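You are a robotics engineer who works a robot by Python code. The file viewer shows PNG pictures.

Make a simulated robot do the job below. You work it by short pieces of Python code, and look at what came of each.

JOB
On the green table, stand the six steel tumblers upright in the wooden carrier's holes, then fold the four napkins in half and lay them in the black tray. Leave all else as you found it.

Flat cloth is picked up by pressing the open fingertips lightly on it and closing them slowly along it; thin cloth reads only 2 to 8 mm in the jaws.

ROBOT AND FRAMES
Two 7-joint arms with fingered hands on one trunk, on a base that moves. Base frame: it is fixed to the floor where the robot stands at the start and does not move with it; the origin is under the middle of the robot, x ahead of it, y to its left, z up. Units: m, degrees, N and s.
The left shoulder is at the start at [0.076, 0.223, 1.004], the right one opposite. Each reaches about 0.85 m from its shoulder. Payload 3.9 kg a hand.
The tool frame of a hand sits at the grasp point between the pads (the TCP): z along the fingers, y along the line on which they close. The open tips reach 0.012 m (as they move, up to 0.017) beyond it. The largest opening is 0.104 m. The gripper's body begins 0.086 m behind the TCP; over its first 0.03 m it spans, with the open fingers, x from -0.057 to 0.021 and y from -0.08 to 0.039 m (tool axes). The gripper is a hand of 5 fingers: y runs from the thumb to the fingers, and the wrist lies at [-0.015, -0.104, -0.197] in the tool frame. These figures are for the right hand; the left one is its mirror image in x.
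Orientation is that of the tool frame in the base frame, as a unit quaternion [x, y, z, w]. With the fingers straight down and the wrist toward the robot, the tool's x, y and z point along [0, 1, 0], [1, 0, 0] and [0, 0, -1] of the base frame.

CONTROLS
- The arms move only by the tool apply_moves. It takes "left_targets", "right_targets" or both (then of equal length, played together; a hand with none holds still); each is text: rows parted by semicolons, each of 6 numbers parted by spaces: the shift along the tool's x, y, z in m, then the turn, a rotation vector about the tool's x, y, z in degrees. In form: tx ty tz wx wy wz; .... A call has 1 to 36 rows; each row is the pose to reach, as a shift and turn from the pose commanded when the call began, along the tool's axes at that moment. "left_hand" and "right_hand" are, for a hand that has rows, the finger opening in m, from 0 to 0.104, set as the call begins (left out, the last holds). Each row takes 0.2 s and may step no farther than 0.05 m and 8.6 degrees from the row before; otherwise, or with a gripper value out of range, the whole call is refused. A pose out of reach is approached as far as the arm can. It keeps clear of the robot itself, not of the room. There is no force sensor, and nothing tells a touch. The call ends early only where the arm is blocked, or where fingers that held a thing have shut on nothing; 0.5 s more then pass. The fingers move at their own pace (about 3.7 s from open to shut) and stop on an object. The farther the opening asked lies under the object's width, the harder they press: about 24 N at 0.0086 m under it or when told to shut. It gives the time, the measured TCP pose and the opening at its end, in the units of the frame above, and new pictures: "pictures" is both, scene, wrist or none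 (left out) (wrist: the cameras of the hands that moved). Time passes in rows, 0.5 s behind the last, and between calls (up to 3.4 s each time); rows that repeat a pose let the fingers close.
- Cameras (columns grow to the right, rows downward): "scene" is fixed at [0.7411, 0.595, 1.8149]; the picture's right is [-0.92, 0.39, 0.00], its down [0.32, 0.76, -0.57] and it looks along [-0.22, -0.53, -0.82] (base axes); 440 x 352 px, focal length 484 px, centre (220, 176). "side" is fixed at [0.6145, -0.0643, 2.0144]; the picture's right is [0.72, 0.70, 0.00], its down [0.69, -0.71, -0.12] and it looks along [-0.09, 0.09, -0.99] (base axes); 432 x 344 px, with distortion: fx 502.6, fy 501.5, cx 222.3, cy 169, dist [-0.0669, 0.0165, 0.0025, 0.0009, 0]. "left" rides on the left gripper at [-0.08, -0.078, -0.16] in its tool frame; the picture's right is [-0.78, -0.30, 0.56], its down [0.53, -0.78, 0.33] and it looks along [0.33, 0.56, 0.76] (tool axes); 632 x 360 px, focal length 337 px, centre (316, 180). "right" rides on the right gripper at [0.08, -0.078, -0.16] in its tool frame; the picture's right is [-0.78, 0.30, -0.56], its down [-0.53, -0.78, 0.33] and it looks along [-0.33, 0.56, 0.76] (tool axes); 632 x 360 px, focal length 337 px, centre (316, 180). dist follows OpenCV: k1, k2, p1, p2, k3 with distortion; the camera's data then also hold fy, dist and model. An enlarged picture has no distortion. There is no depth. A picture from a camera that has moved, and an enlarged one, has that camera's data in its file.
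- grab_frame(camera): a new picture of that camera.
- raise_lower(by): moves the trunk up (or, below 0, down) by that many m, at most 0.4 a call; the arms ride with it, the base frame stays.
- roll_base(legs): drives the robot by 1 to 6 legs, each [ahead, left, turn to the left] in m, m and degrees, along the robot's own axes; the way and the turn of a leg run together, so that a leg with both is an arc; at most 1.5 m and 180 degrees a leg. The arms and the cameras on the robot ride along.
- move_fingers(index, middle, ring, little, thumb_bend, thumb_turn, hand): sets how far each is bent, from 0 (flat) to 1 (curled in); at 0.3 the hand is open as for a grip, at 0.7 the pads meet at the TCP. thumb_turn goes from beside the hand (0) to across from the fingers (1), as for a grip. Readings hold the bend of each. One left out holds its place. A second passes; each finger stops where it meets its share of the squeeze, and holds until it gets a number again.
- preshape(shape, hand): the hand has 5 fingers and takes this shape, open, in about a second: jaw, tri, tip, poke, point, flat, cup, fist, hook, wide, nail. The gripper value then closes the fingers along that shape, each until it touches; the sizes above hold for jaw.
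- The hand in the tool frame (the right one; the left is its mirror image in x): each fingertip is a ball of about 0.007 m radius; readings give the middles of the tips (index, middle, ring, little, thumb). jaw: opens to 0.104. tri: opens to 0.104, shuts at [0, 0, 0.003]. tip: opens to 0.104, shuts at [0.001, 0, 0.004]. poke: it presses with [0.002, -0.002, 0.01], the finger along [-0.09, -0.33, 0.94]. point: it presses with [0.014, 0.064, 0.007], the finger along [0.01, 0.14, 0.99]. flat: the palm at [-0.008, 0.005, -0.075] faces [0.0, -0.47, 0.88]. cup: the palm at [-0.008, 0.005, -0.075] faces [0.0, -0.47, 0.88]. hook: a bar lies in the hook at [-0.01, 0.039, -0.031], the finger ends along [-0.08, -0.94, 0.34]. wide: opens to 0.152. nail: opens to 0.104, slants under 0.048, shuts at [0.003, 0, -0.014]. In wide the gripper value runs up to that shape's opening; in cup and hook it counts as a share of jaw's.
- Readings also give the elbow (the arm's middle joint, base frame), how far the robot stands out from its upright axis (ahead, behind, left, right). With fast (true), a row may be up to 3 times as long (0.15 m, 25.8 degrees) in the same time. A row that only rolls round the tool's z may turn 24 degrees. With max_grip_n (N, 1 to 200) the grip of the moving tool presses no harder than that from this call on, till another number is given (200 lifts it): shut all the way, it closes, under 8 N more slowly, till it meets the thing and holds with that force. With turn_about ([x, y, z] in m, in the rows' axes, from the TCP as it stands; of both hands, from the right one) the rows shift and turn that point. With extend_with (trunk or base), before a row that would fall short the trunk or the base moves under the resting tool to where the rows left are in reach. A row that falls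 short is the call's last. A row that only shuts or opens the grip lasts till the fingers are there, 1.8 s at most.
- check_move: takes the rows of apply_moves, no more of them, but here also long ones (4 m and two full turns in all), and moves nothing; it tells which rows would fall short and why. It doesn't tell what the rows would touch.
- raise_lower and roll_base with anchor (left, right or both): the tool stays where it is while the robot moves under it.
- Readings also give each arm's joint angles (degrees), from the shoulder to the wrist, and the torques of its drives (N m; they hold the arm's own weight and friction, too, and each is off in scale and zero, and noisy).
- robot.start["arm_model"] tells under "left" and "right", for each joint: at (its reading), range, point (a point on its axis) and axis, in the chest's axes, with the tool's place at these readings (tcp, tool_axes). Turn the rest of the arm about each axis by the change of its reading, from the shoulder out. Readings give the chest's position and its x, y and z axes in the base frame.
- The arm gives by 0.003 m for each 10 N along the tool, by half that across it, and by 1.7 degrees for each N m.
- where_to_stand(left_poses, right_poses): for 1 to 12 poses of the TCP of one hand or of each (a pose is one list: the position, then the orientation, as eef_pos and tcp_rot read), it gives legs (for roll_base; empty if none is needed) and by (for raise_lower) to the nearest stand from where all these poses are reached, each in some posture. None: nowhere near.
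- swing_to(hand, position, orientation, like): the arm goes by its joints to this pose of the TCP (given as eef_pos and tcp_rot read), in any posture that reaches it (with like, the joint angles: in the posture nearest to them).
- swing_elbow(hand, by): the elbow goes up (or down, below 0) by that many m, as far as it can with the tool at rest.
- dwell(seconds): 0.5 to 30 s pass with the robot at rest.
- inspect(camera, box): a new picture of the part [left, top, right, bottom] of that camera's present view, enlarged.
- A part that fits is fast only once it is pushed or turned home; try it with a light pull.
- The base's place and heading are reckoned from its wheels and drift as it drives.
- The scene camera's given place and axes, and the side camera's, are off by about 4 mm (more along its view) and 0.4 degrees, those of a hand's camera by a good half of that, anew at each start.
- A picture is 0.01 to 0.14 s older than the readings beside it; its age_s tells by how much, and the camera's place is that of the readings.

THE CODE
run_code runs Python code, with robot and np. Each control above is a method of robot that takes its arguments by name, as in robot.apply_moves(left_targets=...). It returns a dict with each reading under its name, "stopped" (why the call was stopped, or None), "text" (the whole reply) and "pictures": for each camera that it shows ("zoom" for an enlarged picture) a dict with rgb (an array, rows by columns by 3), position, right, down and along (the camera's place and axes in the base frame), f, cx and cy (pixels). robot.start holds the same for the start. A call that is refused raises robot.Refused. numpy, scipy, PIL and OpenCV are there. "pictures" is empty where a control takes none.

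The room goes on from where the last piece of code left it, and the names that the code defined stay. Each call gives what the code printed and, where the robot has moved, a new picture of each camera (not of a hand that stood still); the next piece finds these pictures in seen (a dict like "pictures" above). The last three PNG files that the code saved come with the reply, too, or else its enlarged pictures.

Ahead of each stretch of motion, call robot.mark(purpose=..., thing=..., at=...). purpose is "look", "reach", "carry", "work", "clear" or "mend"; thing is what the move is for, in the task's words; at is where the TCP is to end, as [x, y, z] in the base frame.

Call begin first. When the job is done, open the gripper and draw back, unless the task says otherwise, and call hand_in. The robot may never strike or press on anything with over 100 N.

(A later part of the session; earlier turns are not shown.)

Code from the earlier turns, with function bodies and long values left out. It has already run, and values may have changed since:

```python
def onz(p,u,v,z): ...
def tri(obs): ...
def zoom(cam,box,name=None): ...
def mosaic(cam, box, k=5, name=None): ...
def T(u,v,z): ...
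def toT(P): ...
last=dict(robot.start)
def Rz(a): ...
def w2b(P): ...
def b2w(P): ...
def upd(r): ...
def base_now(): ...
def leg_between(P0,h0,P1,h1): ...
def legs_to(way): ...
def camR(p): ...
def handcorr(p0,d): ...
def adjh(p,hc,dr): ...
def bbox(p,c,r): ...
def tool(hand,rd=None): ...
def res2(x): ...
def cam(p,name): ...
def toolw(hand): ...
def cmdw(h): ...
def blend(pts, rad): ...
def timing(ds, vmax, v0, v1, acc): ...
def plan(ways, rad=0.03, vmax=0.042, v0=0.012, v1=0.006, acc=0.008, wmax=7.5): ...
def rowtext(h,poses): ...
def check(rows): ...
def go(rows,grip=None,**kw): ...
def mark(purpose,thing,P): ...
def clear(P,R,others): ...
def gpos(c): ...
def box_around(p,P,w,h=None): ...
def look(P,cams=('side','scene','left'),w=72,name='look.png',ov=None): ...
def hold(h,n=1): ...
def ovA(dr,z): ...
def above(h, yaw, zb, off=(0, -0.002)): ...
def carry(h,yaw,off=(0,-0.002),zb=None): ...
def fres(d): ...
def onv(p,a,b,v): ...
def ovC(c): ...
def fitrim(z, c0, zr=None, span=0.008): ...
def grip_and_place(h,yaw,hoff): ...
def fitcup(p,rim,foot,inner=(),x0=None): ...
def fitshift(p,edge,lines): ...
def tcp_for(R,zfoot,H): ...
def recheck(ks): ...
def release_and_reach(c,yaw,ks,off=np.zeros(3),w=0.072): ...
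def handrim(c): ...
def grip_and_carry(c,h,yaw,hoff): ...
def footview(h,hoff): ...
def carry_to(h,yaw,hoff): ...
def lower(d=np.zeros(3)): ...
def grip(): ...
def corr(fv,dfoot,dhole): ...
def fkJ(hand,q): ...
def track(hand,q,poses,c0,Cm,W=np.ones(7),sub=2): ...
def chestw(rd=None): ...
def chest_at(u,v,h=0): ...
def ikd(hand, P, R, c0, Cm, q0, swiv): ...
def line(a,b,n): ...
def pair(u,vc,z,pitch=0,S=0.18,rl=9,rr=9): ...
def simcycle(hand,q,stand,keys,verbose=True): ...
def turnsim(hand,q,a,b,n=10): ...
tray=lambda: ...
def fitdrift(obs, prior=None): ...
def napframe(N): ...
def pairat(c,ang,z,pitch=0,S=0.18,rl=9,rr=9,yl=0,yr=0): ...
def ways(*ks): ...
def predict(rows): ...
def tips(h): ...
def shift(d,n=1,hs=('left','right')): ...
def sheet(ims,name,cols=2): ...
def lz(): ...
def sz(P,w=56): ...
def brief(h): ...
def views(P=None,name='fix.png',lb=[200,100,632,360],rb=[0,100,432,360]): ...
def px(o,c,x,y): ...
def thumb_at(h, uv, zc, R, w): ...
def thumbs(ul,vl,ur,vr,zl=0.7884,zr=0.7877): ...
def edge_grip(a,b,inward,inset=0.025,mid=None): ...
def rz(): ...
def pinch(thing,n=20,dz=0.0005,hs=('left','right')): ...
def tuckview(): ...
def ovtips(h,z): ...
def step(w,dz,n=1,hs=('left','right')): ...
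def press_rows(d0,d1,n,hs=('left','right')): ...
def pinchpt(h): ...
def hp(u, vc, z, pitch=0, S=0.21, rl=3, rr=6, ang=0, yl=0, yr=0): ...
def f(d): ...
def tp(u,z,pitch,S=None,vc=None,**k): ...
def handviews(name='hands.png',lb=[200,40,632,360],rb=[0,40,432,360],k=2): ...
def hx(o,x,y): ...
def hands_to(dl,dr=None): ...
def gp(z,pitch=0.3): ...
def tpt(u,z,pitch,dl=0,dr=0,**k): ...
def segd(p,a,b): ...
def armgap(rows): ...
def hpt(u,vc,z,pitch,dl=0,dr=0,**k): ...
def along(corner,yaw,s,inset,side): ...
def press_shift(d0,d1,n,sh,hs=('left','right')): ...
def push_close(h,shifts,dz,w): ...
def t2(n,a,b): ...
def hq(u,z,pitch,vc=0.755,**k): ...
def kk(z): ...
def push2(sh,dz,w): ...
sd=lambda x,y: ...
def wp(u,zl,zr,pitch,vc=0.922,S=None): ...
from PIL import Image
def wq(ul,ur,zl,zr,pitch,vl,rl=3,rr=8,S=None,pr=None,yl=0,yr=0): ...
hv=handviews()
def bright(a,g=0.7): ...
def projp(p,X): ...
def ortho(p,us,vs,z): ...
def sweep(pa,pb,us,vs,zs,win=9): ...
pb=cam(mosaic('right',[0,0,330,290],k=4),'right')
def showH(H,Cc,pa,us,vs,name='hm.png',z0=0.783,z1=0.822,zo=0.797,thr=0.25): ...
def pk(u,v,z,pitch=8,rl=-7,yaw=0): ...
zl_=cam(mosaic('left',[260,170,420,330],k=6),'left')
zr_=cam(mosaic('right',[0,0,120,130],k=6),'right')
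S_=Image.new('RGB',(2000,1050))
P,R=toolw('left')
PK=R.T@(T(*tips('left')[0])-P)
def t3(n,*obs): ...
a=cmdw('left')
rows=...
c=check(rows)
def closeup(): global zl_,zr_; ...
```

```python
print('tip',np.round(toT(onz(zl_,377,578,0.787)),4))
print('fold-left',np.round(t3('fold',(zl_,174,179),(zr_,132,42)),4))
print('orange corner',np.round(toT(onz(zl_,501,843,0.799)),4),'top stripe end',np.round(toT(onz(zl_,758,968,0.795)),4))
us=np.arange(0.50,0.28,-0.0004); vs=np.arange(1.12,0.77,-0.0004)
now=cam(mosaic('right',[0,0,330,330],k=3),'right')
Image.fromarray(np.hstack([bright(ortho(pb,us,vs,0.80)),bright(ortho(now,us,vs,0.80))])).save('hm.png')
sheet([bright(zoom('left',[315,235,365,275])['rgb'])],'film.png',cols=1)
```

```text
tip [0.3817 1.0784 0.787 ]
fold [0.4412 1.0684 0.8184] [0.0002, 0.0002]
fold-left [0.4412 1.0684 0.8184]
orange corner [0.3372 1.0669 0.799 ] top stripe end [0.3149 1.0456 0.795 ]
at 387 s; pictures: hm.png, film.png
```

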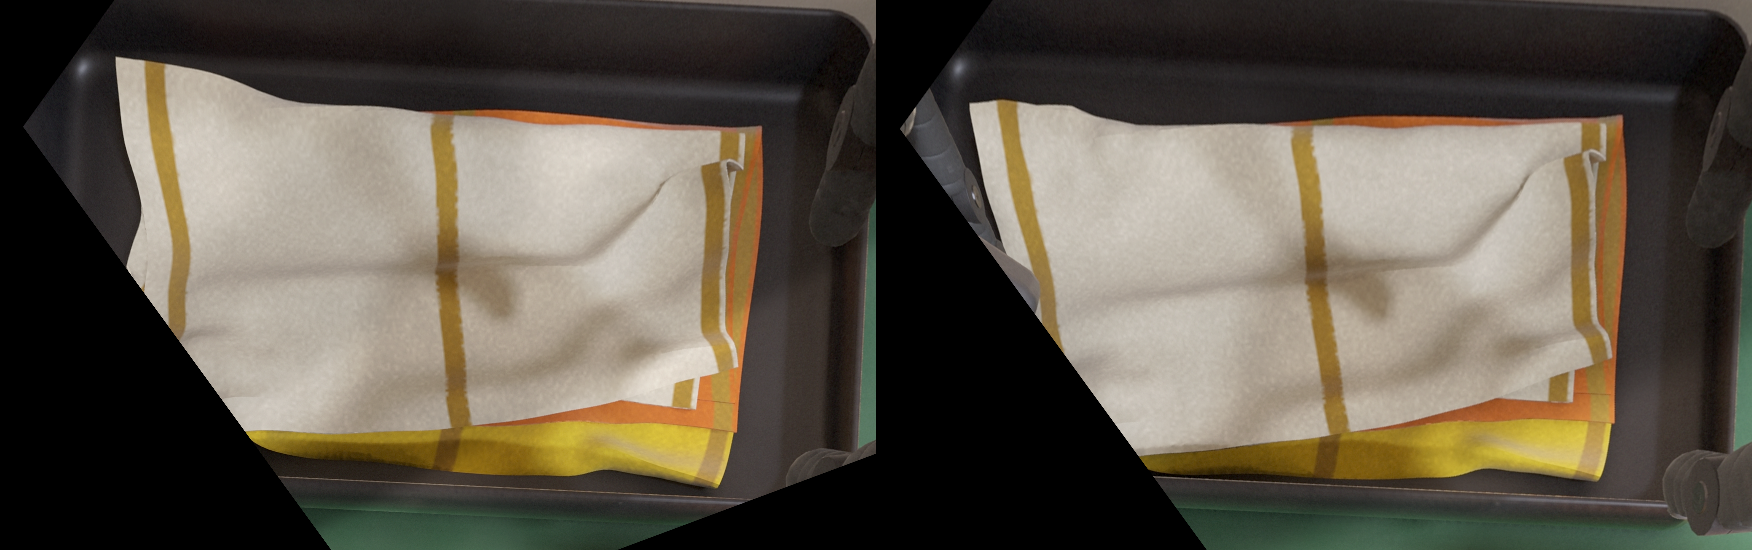

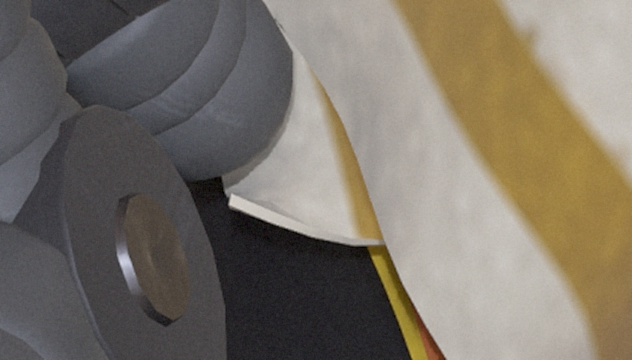

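```python
for n,(x,y),z in (('yellow hem a',(441,599),0.786),('yellow hem b',(470,685),0.786),('yellow hem c',(495,755),0.787),('white corner',(375,572),0.787),('white edge',(441,595),0.789),('top hem',(412,515),0.793),('top hem2',(385,470),0.793)):
    print(n,np.round(toT(onz(zl_,x,y,z)),4))
print(projp(zl_,T(*tips('left')[0])),projp(zl_,T(*(tips('left')[0]-np.array([0,0,0.007])))))
print(np.round(tips('left'),4))
```

```text
yellow hem a [0.3735 1.0701 0.786 ]
yellow hem b [0.3607 1.0708 0.786 ]
yellow hem c [0.3506 1.0705 0.787 ]
white corner [0.3827 1.0784 0.787 ]
white edge [0.3725 1.0681 0.789 ]
top hem [0.383  1.0654 0.793 ]
top hem2 [0.3917 1.0668 0.793 ]
(np.float64(365.1007594645881), np.float64(531.741692921001)) (np.float64(395.52089012282283), np.float64(540.1135334533325))
[[0.3856 1.0739 0.7927]
 [0.3803 1.0795 0.8434]
 [0.3759 1.0939 0.8534]
 [0.3748 1.1058 0.8608]
 [0.379  1.0652 0.8356]]
at 387 s; pictures: none, as the robot has not moved
```

```python
rows={'left':[pk(0.385,1.074,0.7965,3),pk(0.3855,1.0765,0.7975,3),pk(0.386,1.0775,0.7945,3),pk(0.386,1.0775,0.7905,3),pk(0.386,1.0775,0.790,3),pk(0.382,1.0782,0.790,2.5),pk(0.376,1.0795,0.790,2),pk(0.371,1.0805,0.790,1.5)]}
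c=check(rows); assert c.startswith('every'); predict(rows)
r=go(rows); print(np.round(tips('left')[0],4), last['left_fingertips'][0], last['left_bend'])
closeup()
```

```text
left 8 rows, margin J2 39 elbow end [-0.04  1.05  0.96] elbow vmax 1.051 wrist vmax 1.079
left 8 rows; at [0.3721 1.0823 0.7957] off [ 0.9 -0.9  2.6] deg 0.56 w 0.0 q [54.5, 17.3, -19.8, 53.7, 24.2, -60.5, -7.8] elbow [-0.042  1.051  0.956]
["left joints allow a turn about the tool's z of: [30.0, -80.0]"]
[0.3717 1.0807 0.7924] [-0.0021, -0.0005, 0.003] [0.71, 0.93, 0.95, 0.96, 1.0, 1.0]
at 389 s; pictures: scene, left, side, film2.png
```

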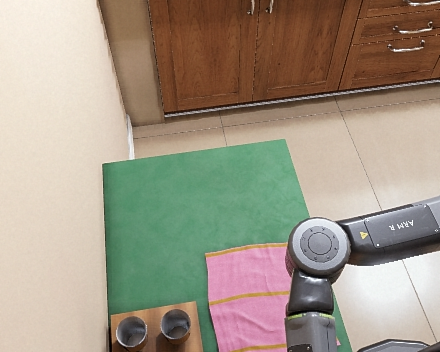

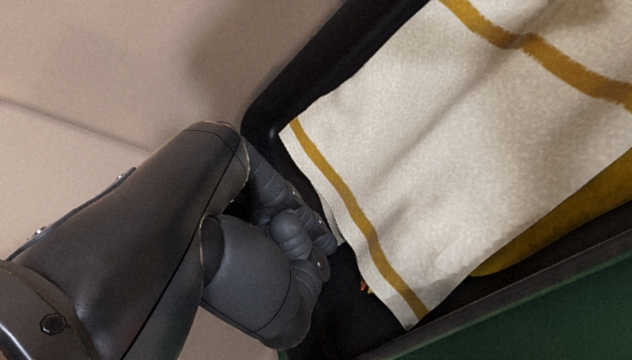

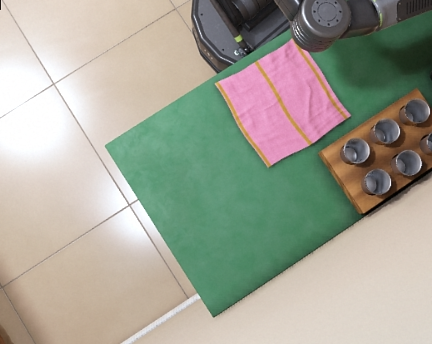

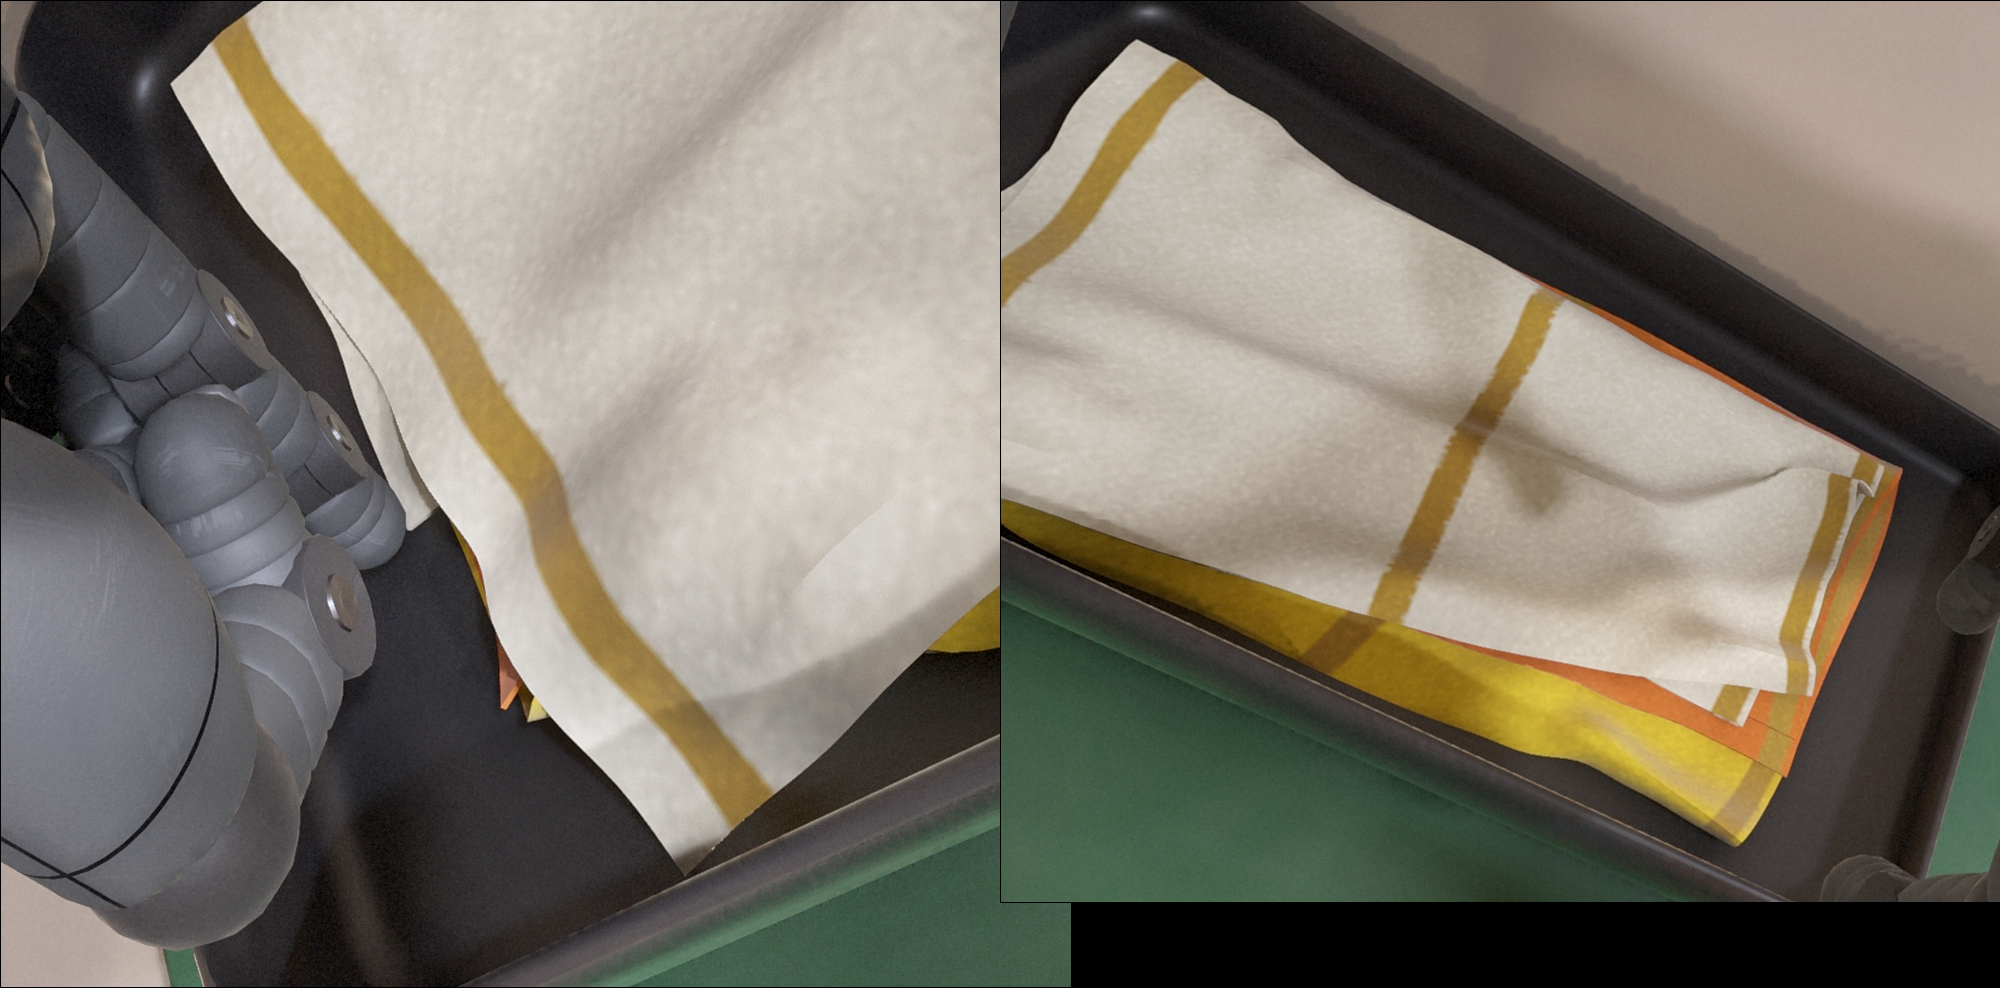

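```python
for n,(x,y) in (('white corner',(408,530)),('edge',(440,507)),('lower hem',(360,410)),('top hem',(412,455)),('top corner',(686,875)),('orange',(503,709)),('yellow hem',(458,540))):
    print(n,[np.round(toT(onz(zl_,x,y,z))[:2],4) for z in (0.786,0.791,0.796)])
t3('fold',(zl_,171,85),(zr_,136,40))
sheet([bright(zoom('left',[315,205,385,265])['rgb'])],'film.png',cols=1)
```

```text
white corner [array([0.3711, 1.0777]), array([0.3683, 1.0747]), array([0.3655, 1.0717])]
edge [array([0.371 , 1.0712]), array([0.3682, 1.0684]), array([0.3654, 1.0657])]
lower hem [array([0.393 , 1.0776]), array([0.3895, 1.0746]), array([0.386 , 1.0716])]
top hem [array([0.3807, 1.0721]), array([0.3777, 1.0693]), array([0.3746, 1.0665])]
top corner [array([0.3136, 1.0603]), array([0.3126, 1.0579]), array([0.3117, 1.0555])]
orange [array([0.3413, 1.0744]), array([0.3395, 1.0715]), array([0.3377, 1.0687])]
yellow hem [array([0.365 , 1.0706]), array([0.3625, 1.0679]), array([0.3599, 1.0651])]
fold [0.4436 1.0691 0.8172] [0.0001, 0.0001]
at 389 s; pictures: film.png
```

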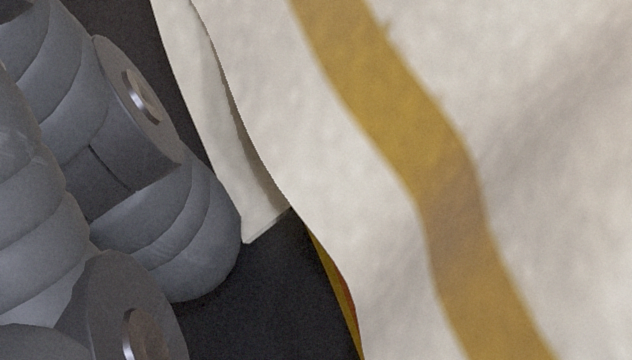

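```python
for n,(x,y),z in (('near lip',(480,980),0.82),('near lip',(690,877),0.82),('near lip',(990,740),0.82),('near outer',(800,960),0.82),('left lip',(203,965),0.82),('left outer',(193,955),0.82),('fillet hl',(350,850),0.786),('yellow tip',(530,721),0.792),('yellow low',(955,652),0.792),('yellow',(932,650),0.792),('hem',(590,755),0.792),('hem',(630,800),0.79),('edge',(750,815),0.79),('edge',(850,730),0.795)):
    print(n,np.round(toT(onz(zl_,x,y,z)),4))
z2=cam(mosaic('left',[330,255,500,360],k=6),'left'); Image.fromarray(bright(z2['rgb'],0.5)).save('film2.png')
```

```text
near lip [0.3077 1.0691 0.82  ]
near lip [0.3069 1.0436 0.82  ]
near lip [0.3053 1.014  0.82  ]
near outer [0.2974 1.0376 0.82  ]
left lip [0.3229 1.1049 0.82  ]
left outer [0.3245 1.1061 0.82  ]
fillet hl [0.3364 1.1058 0.786 ]
yellow tip [0.336 1.068 0.792]
yellow low [0.3187 1.0189 0.792 ]
yellow [0.32   1.0208 0.792 ]
hem [0.3288 1.0623 0.792 ]
hem [0.3226 1.0609 0.79  ]
edge [0.315  1.0482 0.79  ]
edge [0.3165 1.0318 0.795 ]
at 389 s; pictures: film2.png
```

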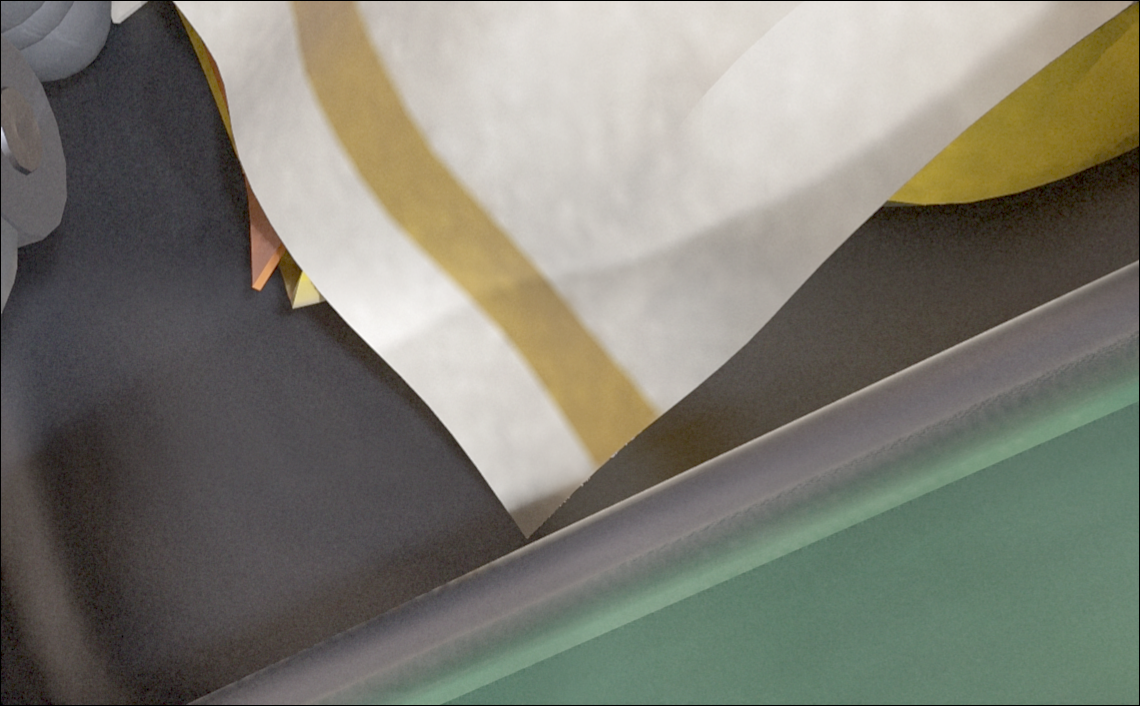

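```python
P,R=toolw('left'); ft=np.array(last['left_fingertips']); print(ft)
pl=cam(robot.grab_frame(camera='left')['pictures']['left'],'left')
def ray_tool(p,x,y):
    d=np.array(p['along'])+np.array(p['right'])*(x-p['cx'])/p['f']+np.array(p['down'])*(y-p['cy'])/p['f']; d/=np.linalg.norm(d)
    return R.T@(np.array(p['position'])-P),R.T@d
print('thumb tip px',projp(pl,P+R@ft[4]))
for nm,(x,y) in (('IP',(315,268)),('MCP',(288,322))):
    o,d=ray_tool(pl,x,y)
    for t in np.arange(0.11,0.20,0.01): X=o+t*d; print(nm,round(t,2),np.round(X,3),'to tip',round(np.linalg.norm(X-ft[4]),3))
```

```text
[[-0.0021 -0.0005  0.003 ]
 [ 0.0095 -0.0031 -0.0468]
 [ 0.0249 -0.0076 -0.0553]
 [ 0.0376 -0.0088 -0.0612]
 [-0.0056 -0.0042 -0.0409]]
thumb tip px (np.float64(285.48256980403033), np.float64(231.65686523322375))
IP 0.11 [-0.032 -0.04  -0.071] to tip 0.054
IP 0.12 [-0.027 -0.036 -0.063] to tip 0.045
IP 0.13 [-0.023 -0.033 -0.055] to tip 0.036
IP 0.14 [-0.018 -0.03  -0.047] to tip 0.029
IP 0.15 [-0.013 -0.026 -0.038] to tip 0.023
IP 0.16 [-0.009 -0.023 -0.03 ] to tip 0.022
IP 0.17 [-0.004 -0.019 -0.022] to tip 0.024
IP 0.18 [ 0.001 -0.016 -0.014] to tip 0.03
IP 0.19 [ 0.005 -0.012 -0.006] to tip 0.038
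MCP 0.11 [-0.019 -0.052 -0.075] to tip 0.06
MCP 0.12 [-0.014 -0.05  -0.067] to tip 0.053
MCP 0.13 [-0.008 -0.047 -0.059] to tip 0.047
MCP 0.14 [-0.002 -0.045 -0.051] to tip 0.042
MCP 0.15 [ 0.004 -0.043 -0.043] to tip 0.04
MCP 0.16 [ 0.009 -0.04  -0.035] to tip 0.039
MCP 0.17 [ 0.015 -0.038 -0.028] to tip 0.042
MCP 0.18 [ 0.021 -0.035 -0.02 ] to tip 0.046
MCP 0.19 [ 0.027 -0.033 -0.012] to tip 0.052
at 389 s; pictures: none, as the robot has not moved
```

```python
P,R=toolw('left'); PK=np.array([-0.0025,-0.0003,0.003])
w1=plan({'left':[pk(0.366,1.079,0.812,-1),pk(0.326,1.061,0.816,-12),pk(0.3205,1.0578,0.800,-14)]},rad=0.008,vmax=0.018,v0=0.008,v1=0.006,acc=0.006)['left']
rows={'left':w1+[pk(0.3203,1.0575,0.794,-14),pk(0.3203,1.0575,0.7905,-14),pk(0.3203,1.0575,0.7903,-14),pk(0.3205,1.0625,0.7903,-14),pk(0.3215,1.069,0.7903,-14),pk(0.324,1.075,0.7903,-14)]}
c=check(rows); print(c[:100]); predict(rows); assert c.startswith('every')
mark('mend','white napkin',T(0.324,1.075,0.791))
r=go(rows); print(np.round(tips('left')[0],4), last['left_fingertips'][0], last['left_bend'])
closeup()
```

```text
every row is in reach
left 12 rows, margin J6 35 elbow end [-0.03  1.05  0.97] elbow vmax 1.053 wrist vmax 1.078
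left 12 rows; at [0.3259 1.076  0.7954] off [ 0.5 -1.2  2. ] deg 0.25 w 0.0 q [58.2, 16.8, -22.3, 51.9, 24.4, -77.8, -7.7] elbow [-0.029  1.049  0.972]
["left joints allow a turn about the tool's z of: [30.0, -70.0]"]
[0.3249 1.0733 0.7931] [-0.003, -0.0003, 0.0021] [0.72, 0.93, 0.95, 0.96, 1.0, 1.0]
at 392 s; pictures: scene, left, side, film2.png
```

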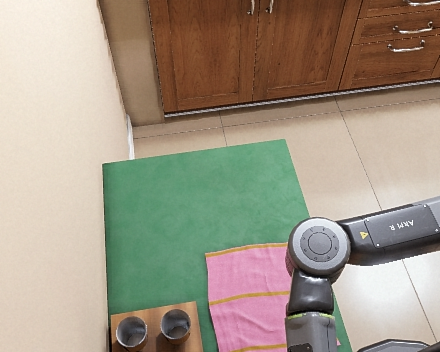

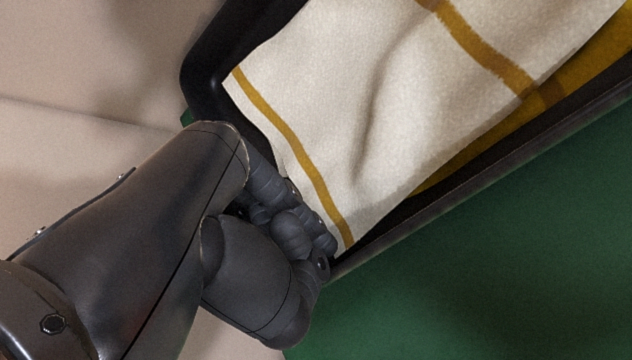

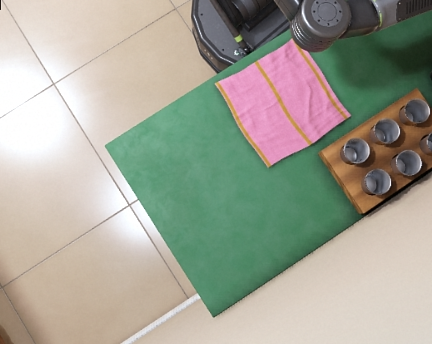

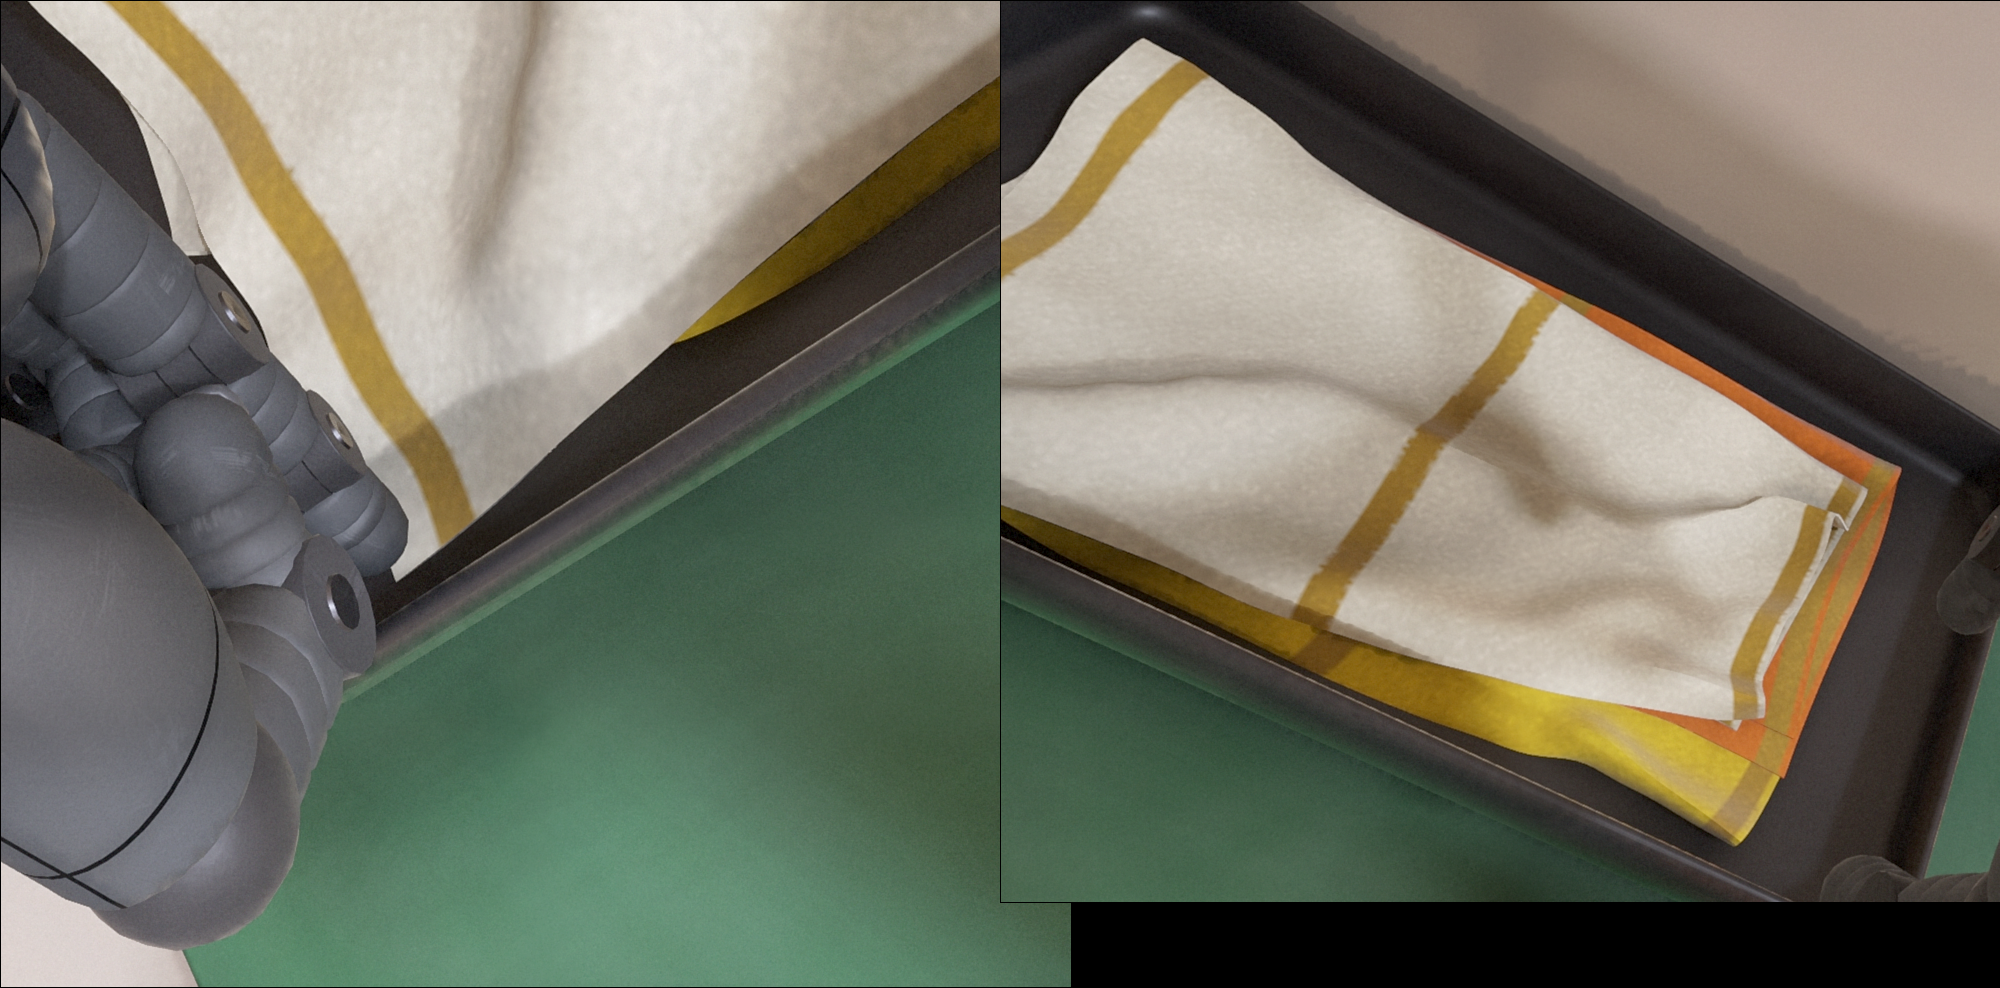

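```python
rows={'left':[pk(0.327,1.0795,0.7905,-14),pk(0.332,1.0825,0.7905,-13),pk(0.339,1.0835,0.7905,-11.5),pk(0.346,1.0835,0.7905,-10),pk(0.352,1.083,0.7905,-8.5)]}
c=check(rows); print(c[:100]); predict(rows); assert c.startswith('every')
mark('mend','white napkin',T(0.37,1.082,0.791))
r=go(rows); print(np.round(tips('left')[0],4), last['left_fingertips'][0], last['left_bend'])
def closeup():
    global zl_,zr_
    zl_=cam(mosaic('left',[200,30,500,330],k=3),'left'); zr_=cam(mosaic('right',[0,0,330,290],k=3),'right')
    S_=Image.new('RGB',(2000,max(zl_['rgb'].shape[0],zr_['rgb'].shape[0]))); S_.paste(Image.fromarray(bright(zl_['rgb'],0.85)),(0,0)); S_.paste(Image.fromarray(bright(zr_['rgb'],0.85)),(1000,0)); S_.save('film2.png')
closeup()
```

```text
every row is in reach
left 5 rows, margin J6 39 elbow end [-0.02  1.05  0.98] elbow vmax 1.049 wrist vmax 1.079
left 5 rows; at [0.3527 1.0846 0.7963] off [-0.3 -0.4  2.6] deg 0.53 w 0.0 q [59.8, 16.2, -21.2, 47.0, 24.9, -69.9, -9.9] elbow [-0.023  1.047  0.979]
["left joints allow a turn about the tool's z of: [20.0, -70.0]"]
[0.3534 1.0839 0.793 ] [-0.001, 0.0012, 0.0031] [0.7, 0.93, 0.95, 0.96, 1.0, 1.0]
at 393 s; pictures: scene, left, side, film2.png
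```

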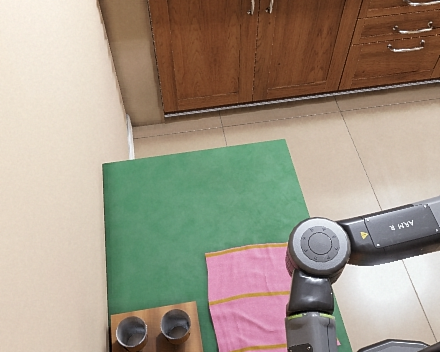

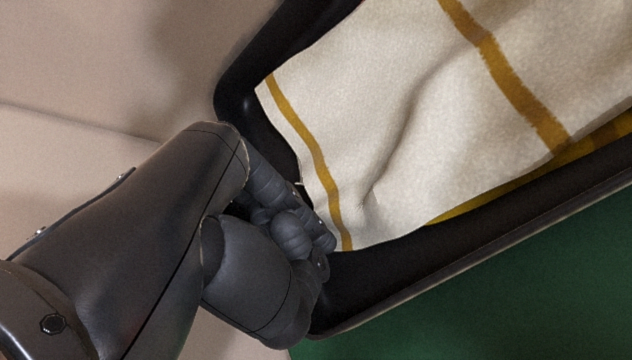

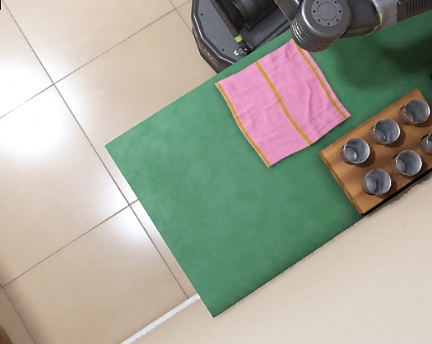

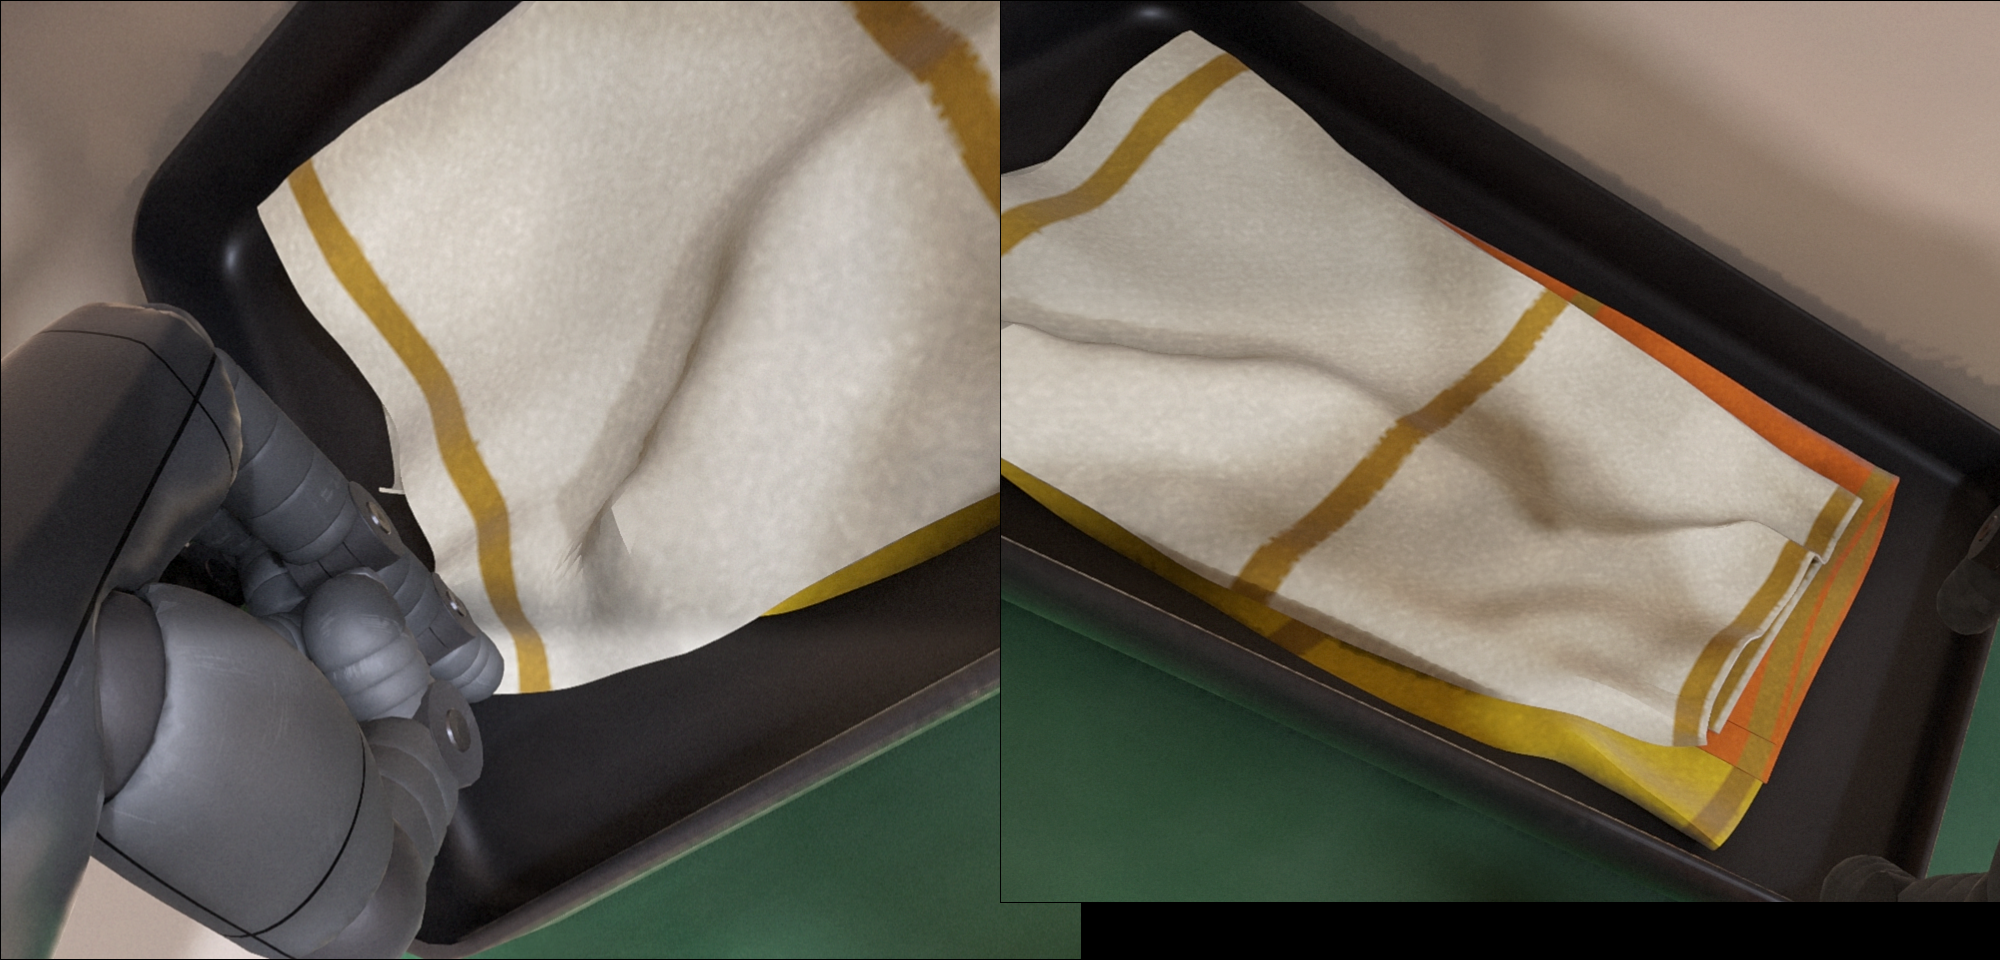

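```python
t3('fold',(zl_,257,208),(zr_,190,30))
for n,(x,y) in (('lower corner',(379,490)),('lower hem',(385,420)),('top corner~',(490,694)),('edge',(600,682)),('yellow',(765,615)),('yellow2',(995,522))):
    print(n,[np.round(toT(onz(zl_,x,y,z))[:2],4) for z in (0.786,0.793,0.80)])
for n,(x,y) in (('top-right',(705,745)),('lower-right',(717,733)),('orange nr',(767,782)),('orange fr',(899,478)),('yellow nr',(717,849)),('white fold r',(862,500)),('stripe end',(250,592))):
    print(n,np.round(toT(onz(zr_,x,y,0.79))[:2],4))
us=np.arange(0.50,0.28,-0.0004); vs=np.arange(1.12,0.77,-0.0004)
Image.fromarray(np.hstack([bright(ortho(zl_,us,vs,0.795)),bright(ortho(zr_,us,vs,0.795))])).save('hm.png')
sheet([bright(zoom('left',[285,160,335,205])['rgb']),bright(zoom('left',[300,210,380,270])['rgb'])],'film.png')
```

```text
fold [0.4594 1.0657 0.8151] [0.0, 0.0]
lower corner [array([0.4026, 1.0875]), array([0.3981, 1.0834]), array([0.3936, 1.0792])]
lower hem [array([0.4154, 1.0778]), array([0.4103, 1.0741]), array([0.4053, 1.0704])]
top corner~ [array([0.3495, 1.0858]), array([0.3471, 1.0818]), array([0.3448, 1.0777])]
edge [array([0.3387, 1.0638]), array([0.3368, 1.0606]), array([0.3349, 1.0575])]
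yellow [array([0.3317, 1.0311]), array([0.3301, 1.0293]), array([0.3285, 1.0275])]
yellow2 [array([0.3237, 0.994 ]), array([0.3224, 0.9938]), array([0.3211, 0.9935])]
top-right [0.3343 0.8476]
lower-right [0.3391 0.8458]
orange nr [0.3316 0.8272]
orange fr [0.4583 0.8192]
yellow nr [0.3086 0.834 ]
white fold r [0.4408 0.8293]
stripe end [0.3238 0.9656]
at 393 s; pictures: hm.png, film.png
```

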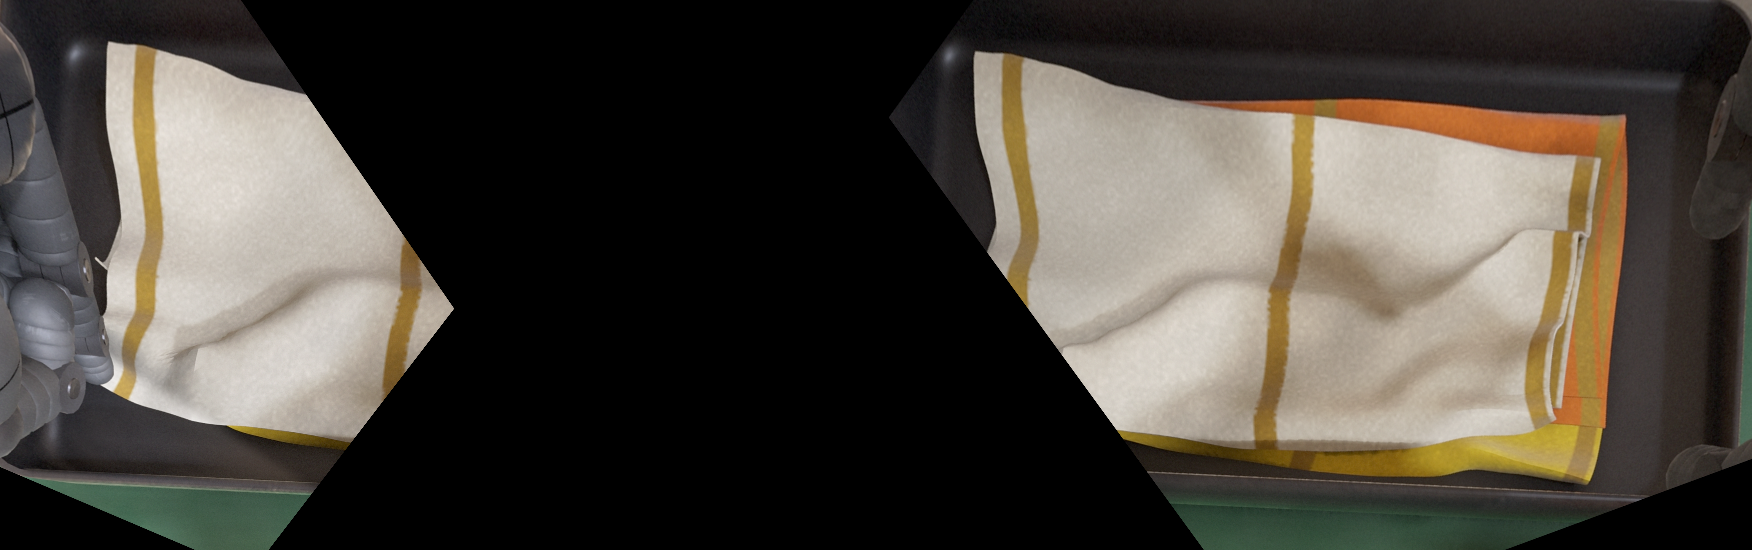

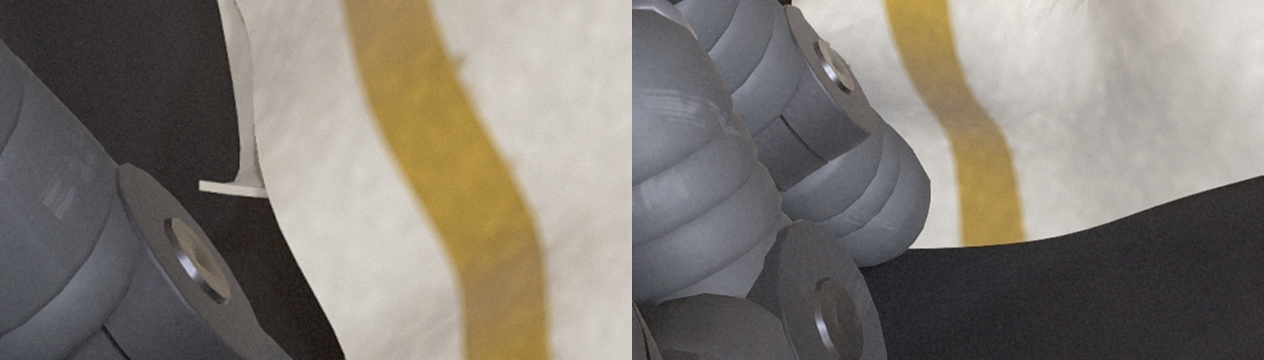

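```python
rows={'left':[pk(0.3525,1.0835,0.797,-8),pk(0.354,1.085,0.808,-5),pk(0.365,1.086,0.819,-1),pk(0.384,1.085,0.822,3),pk(0.400,1.083,0.820,6)]}
c=check(rows); print(c[:100]); predict(rows); assert c.startswith('every')
r=go(rows); print(np.round(tips('left')[0],4), last['left_fingertips'][0], last['left_bend'])
zprev=zl_
zl_=cam(mosaic('left',[280,140,480,360],k=4),'left'); zr_=cam(mosaic('right',[0,0,330,290],k=3),'right')
S_=Image.new('RGB',(2000,max(zl_['rgb'].shape[0],zr_['rgb'].shape[0]))); S_.paste(Image.fromarray(bright(zl_['rgb'],0.85)),(0,0)); S_.paste(Image.fromarray(bright(zr_['rgb'],0.85)),(1000,0)); S_.save('film2.png')
```

```text
every row is in reach
left 5 rows, margin J2 39 elbow end [-0.02  1.05  0.98] elbow vmax 1.056 wrist vmax 1.083
left 5 rows; at [0.3998 1.0849 0.8238] off [-0.3 -0.2  0.5] deg 0.17 w 0.0 q [58.7, 15.9, -18.8, 49.0, 24.5, -57.0, -9.5] elbow [-0.026  1.046  0.974]
["left joints allow a turn about the tool's z of: [30.0, -70.0]"]
[0.4013 1.0842 0.8207] [-0.001, 0.0012, 0.0031] [0.71, 0.93, 0.95, 0.96, 1.0, 1.0]
at 395 s; pictures: scene, left, side, film2.png
```

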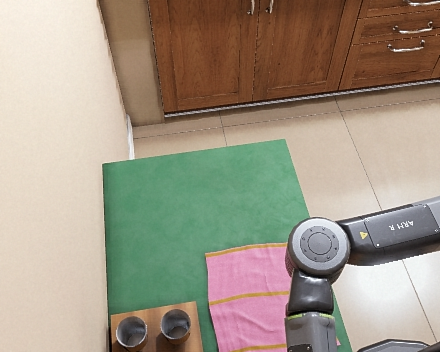

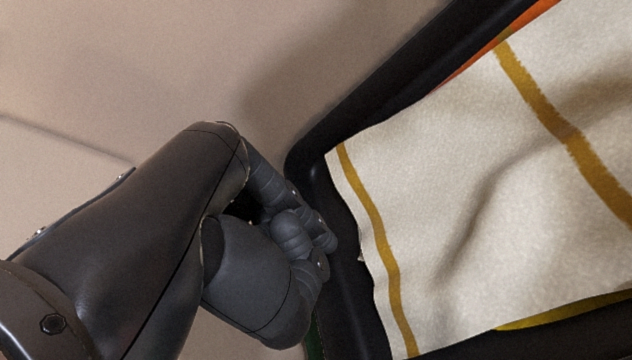

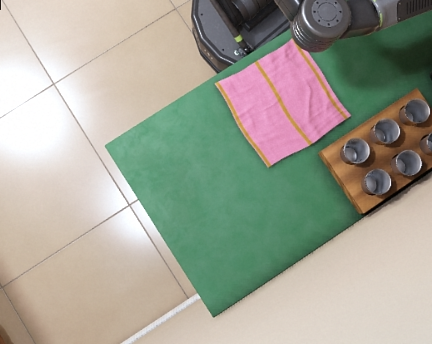

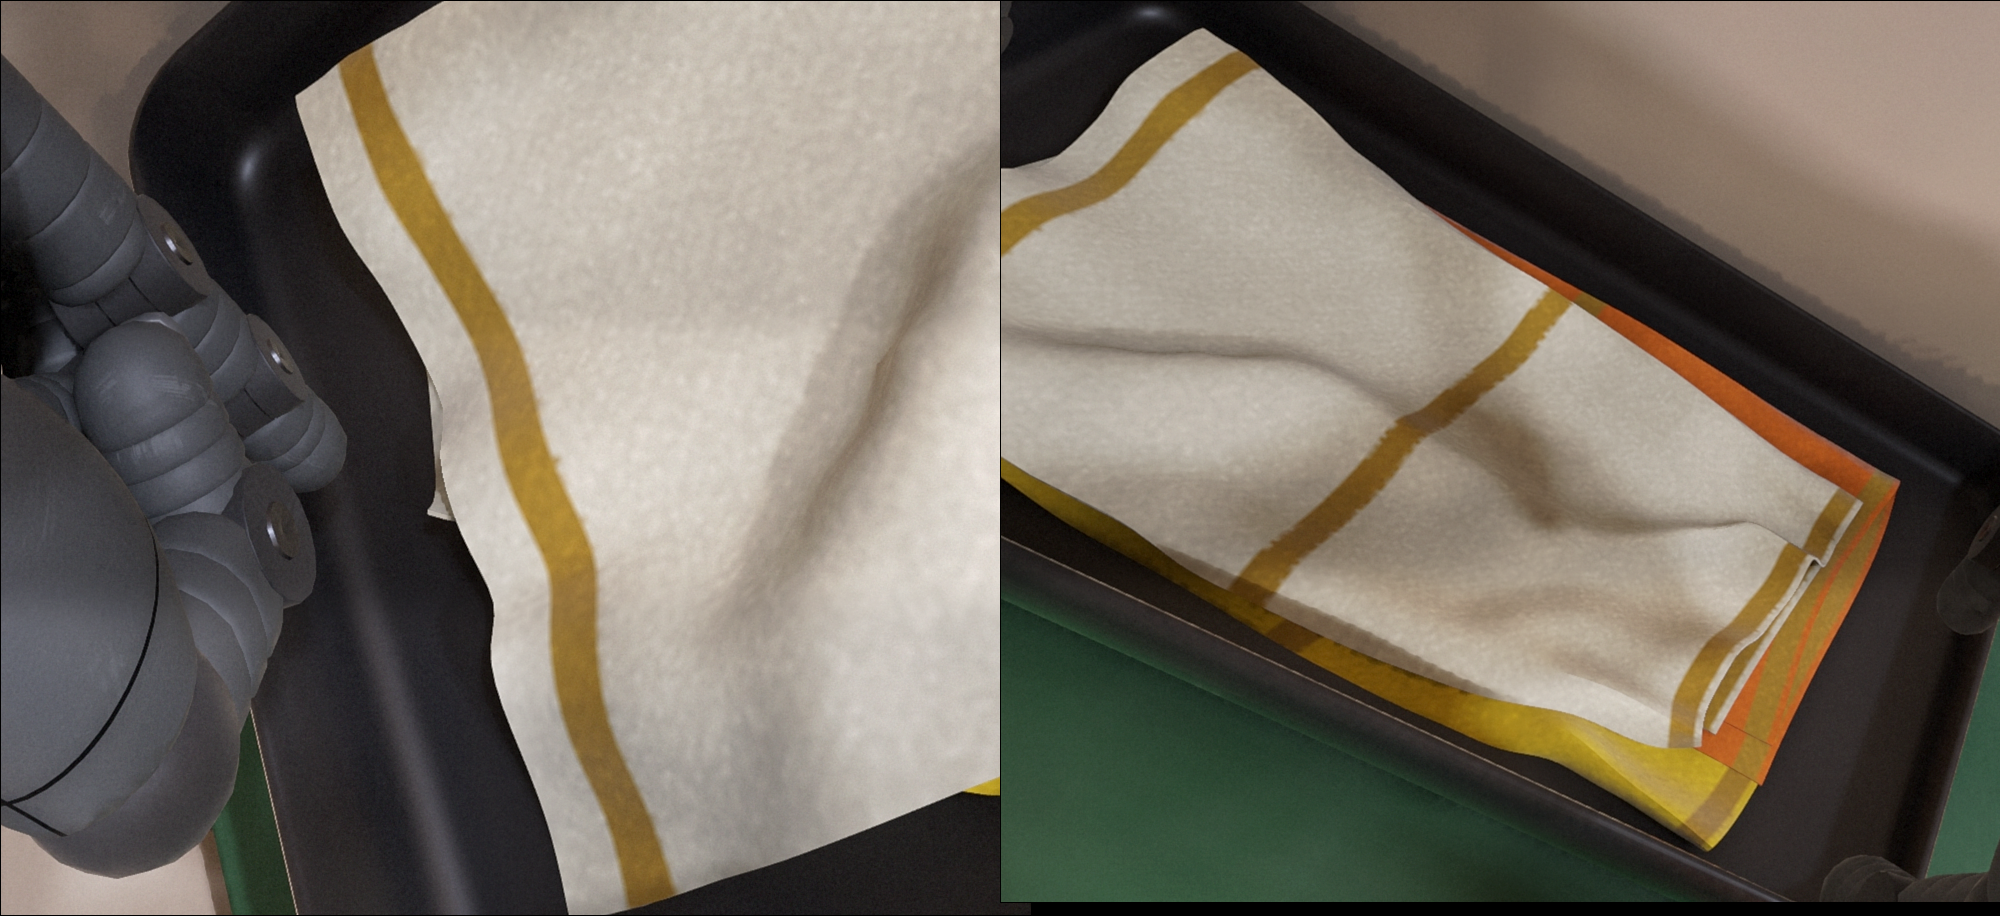

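```python
t3('fold',(zl_,296,96),(zr_,203,28))
t3('lower corner (2 views)',(zl_,428,513),(zprev,379,490))
for n,(x,y) in (('lower corner',(428,513)),('top corner~',(571,922)),('hem',(492,610)),('hem',(492,660)),('yellow',(965,793))):
    print(n,[np.round(toT(onz(zl_,x,y,z))[:2],4) for z in (0.786,0.793,0.80)])
sheet([bright(zoom('left',[335,225,385,275])['rgb'])],'film.png',cols=1)
```

```text
fold [0.4635 1.0647 0.8148] [0.0004, 0.0004]
lower corner (2 views) [0.3856 1.0719 0.8124] [0.0, 0.0]
lower corner [array([0.4001, 1.0864]), array([0.3963, 1.0826]), array([0.3924, 1.0787])]
top corner~ [array([0.3387, 1.0888]), array([0.3372, 1.0849]), array([0.3358, 1.081 ])]
hem [array([0.3807, 1.0822]), array([0.3776, 1.0786]), array([0.3745, 1.0749])]
hem [array([0.3742, 1.0854]), array([0.3714, 1.0816]), array([0.3685, 1.0778])]
yellow [array([0.3324, 1.0344]), array([0.3312, 1.0326]), array([0.33  , 1.0308])]
at 395 s; pictures: film.png
```

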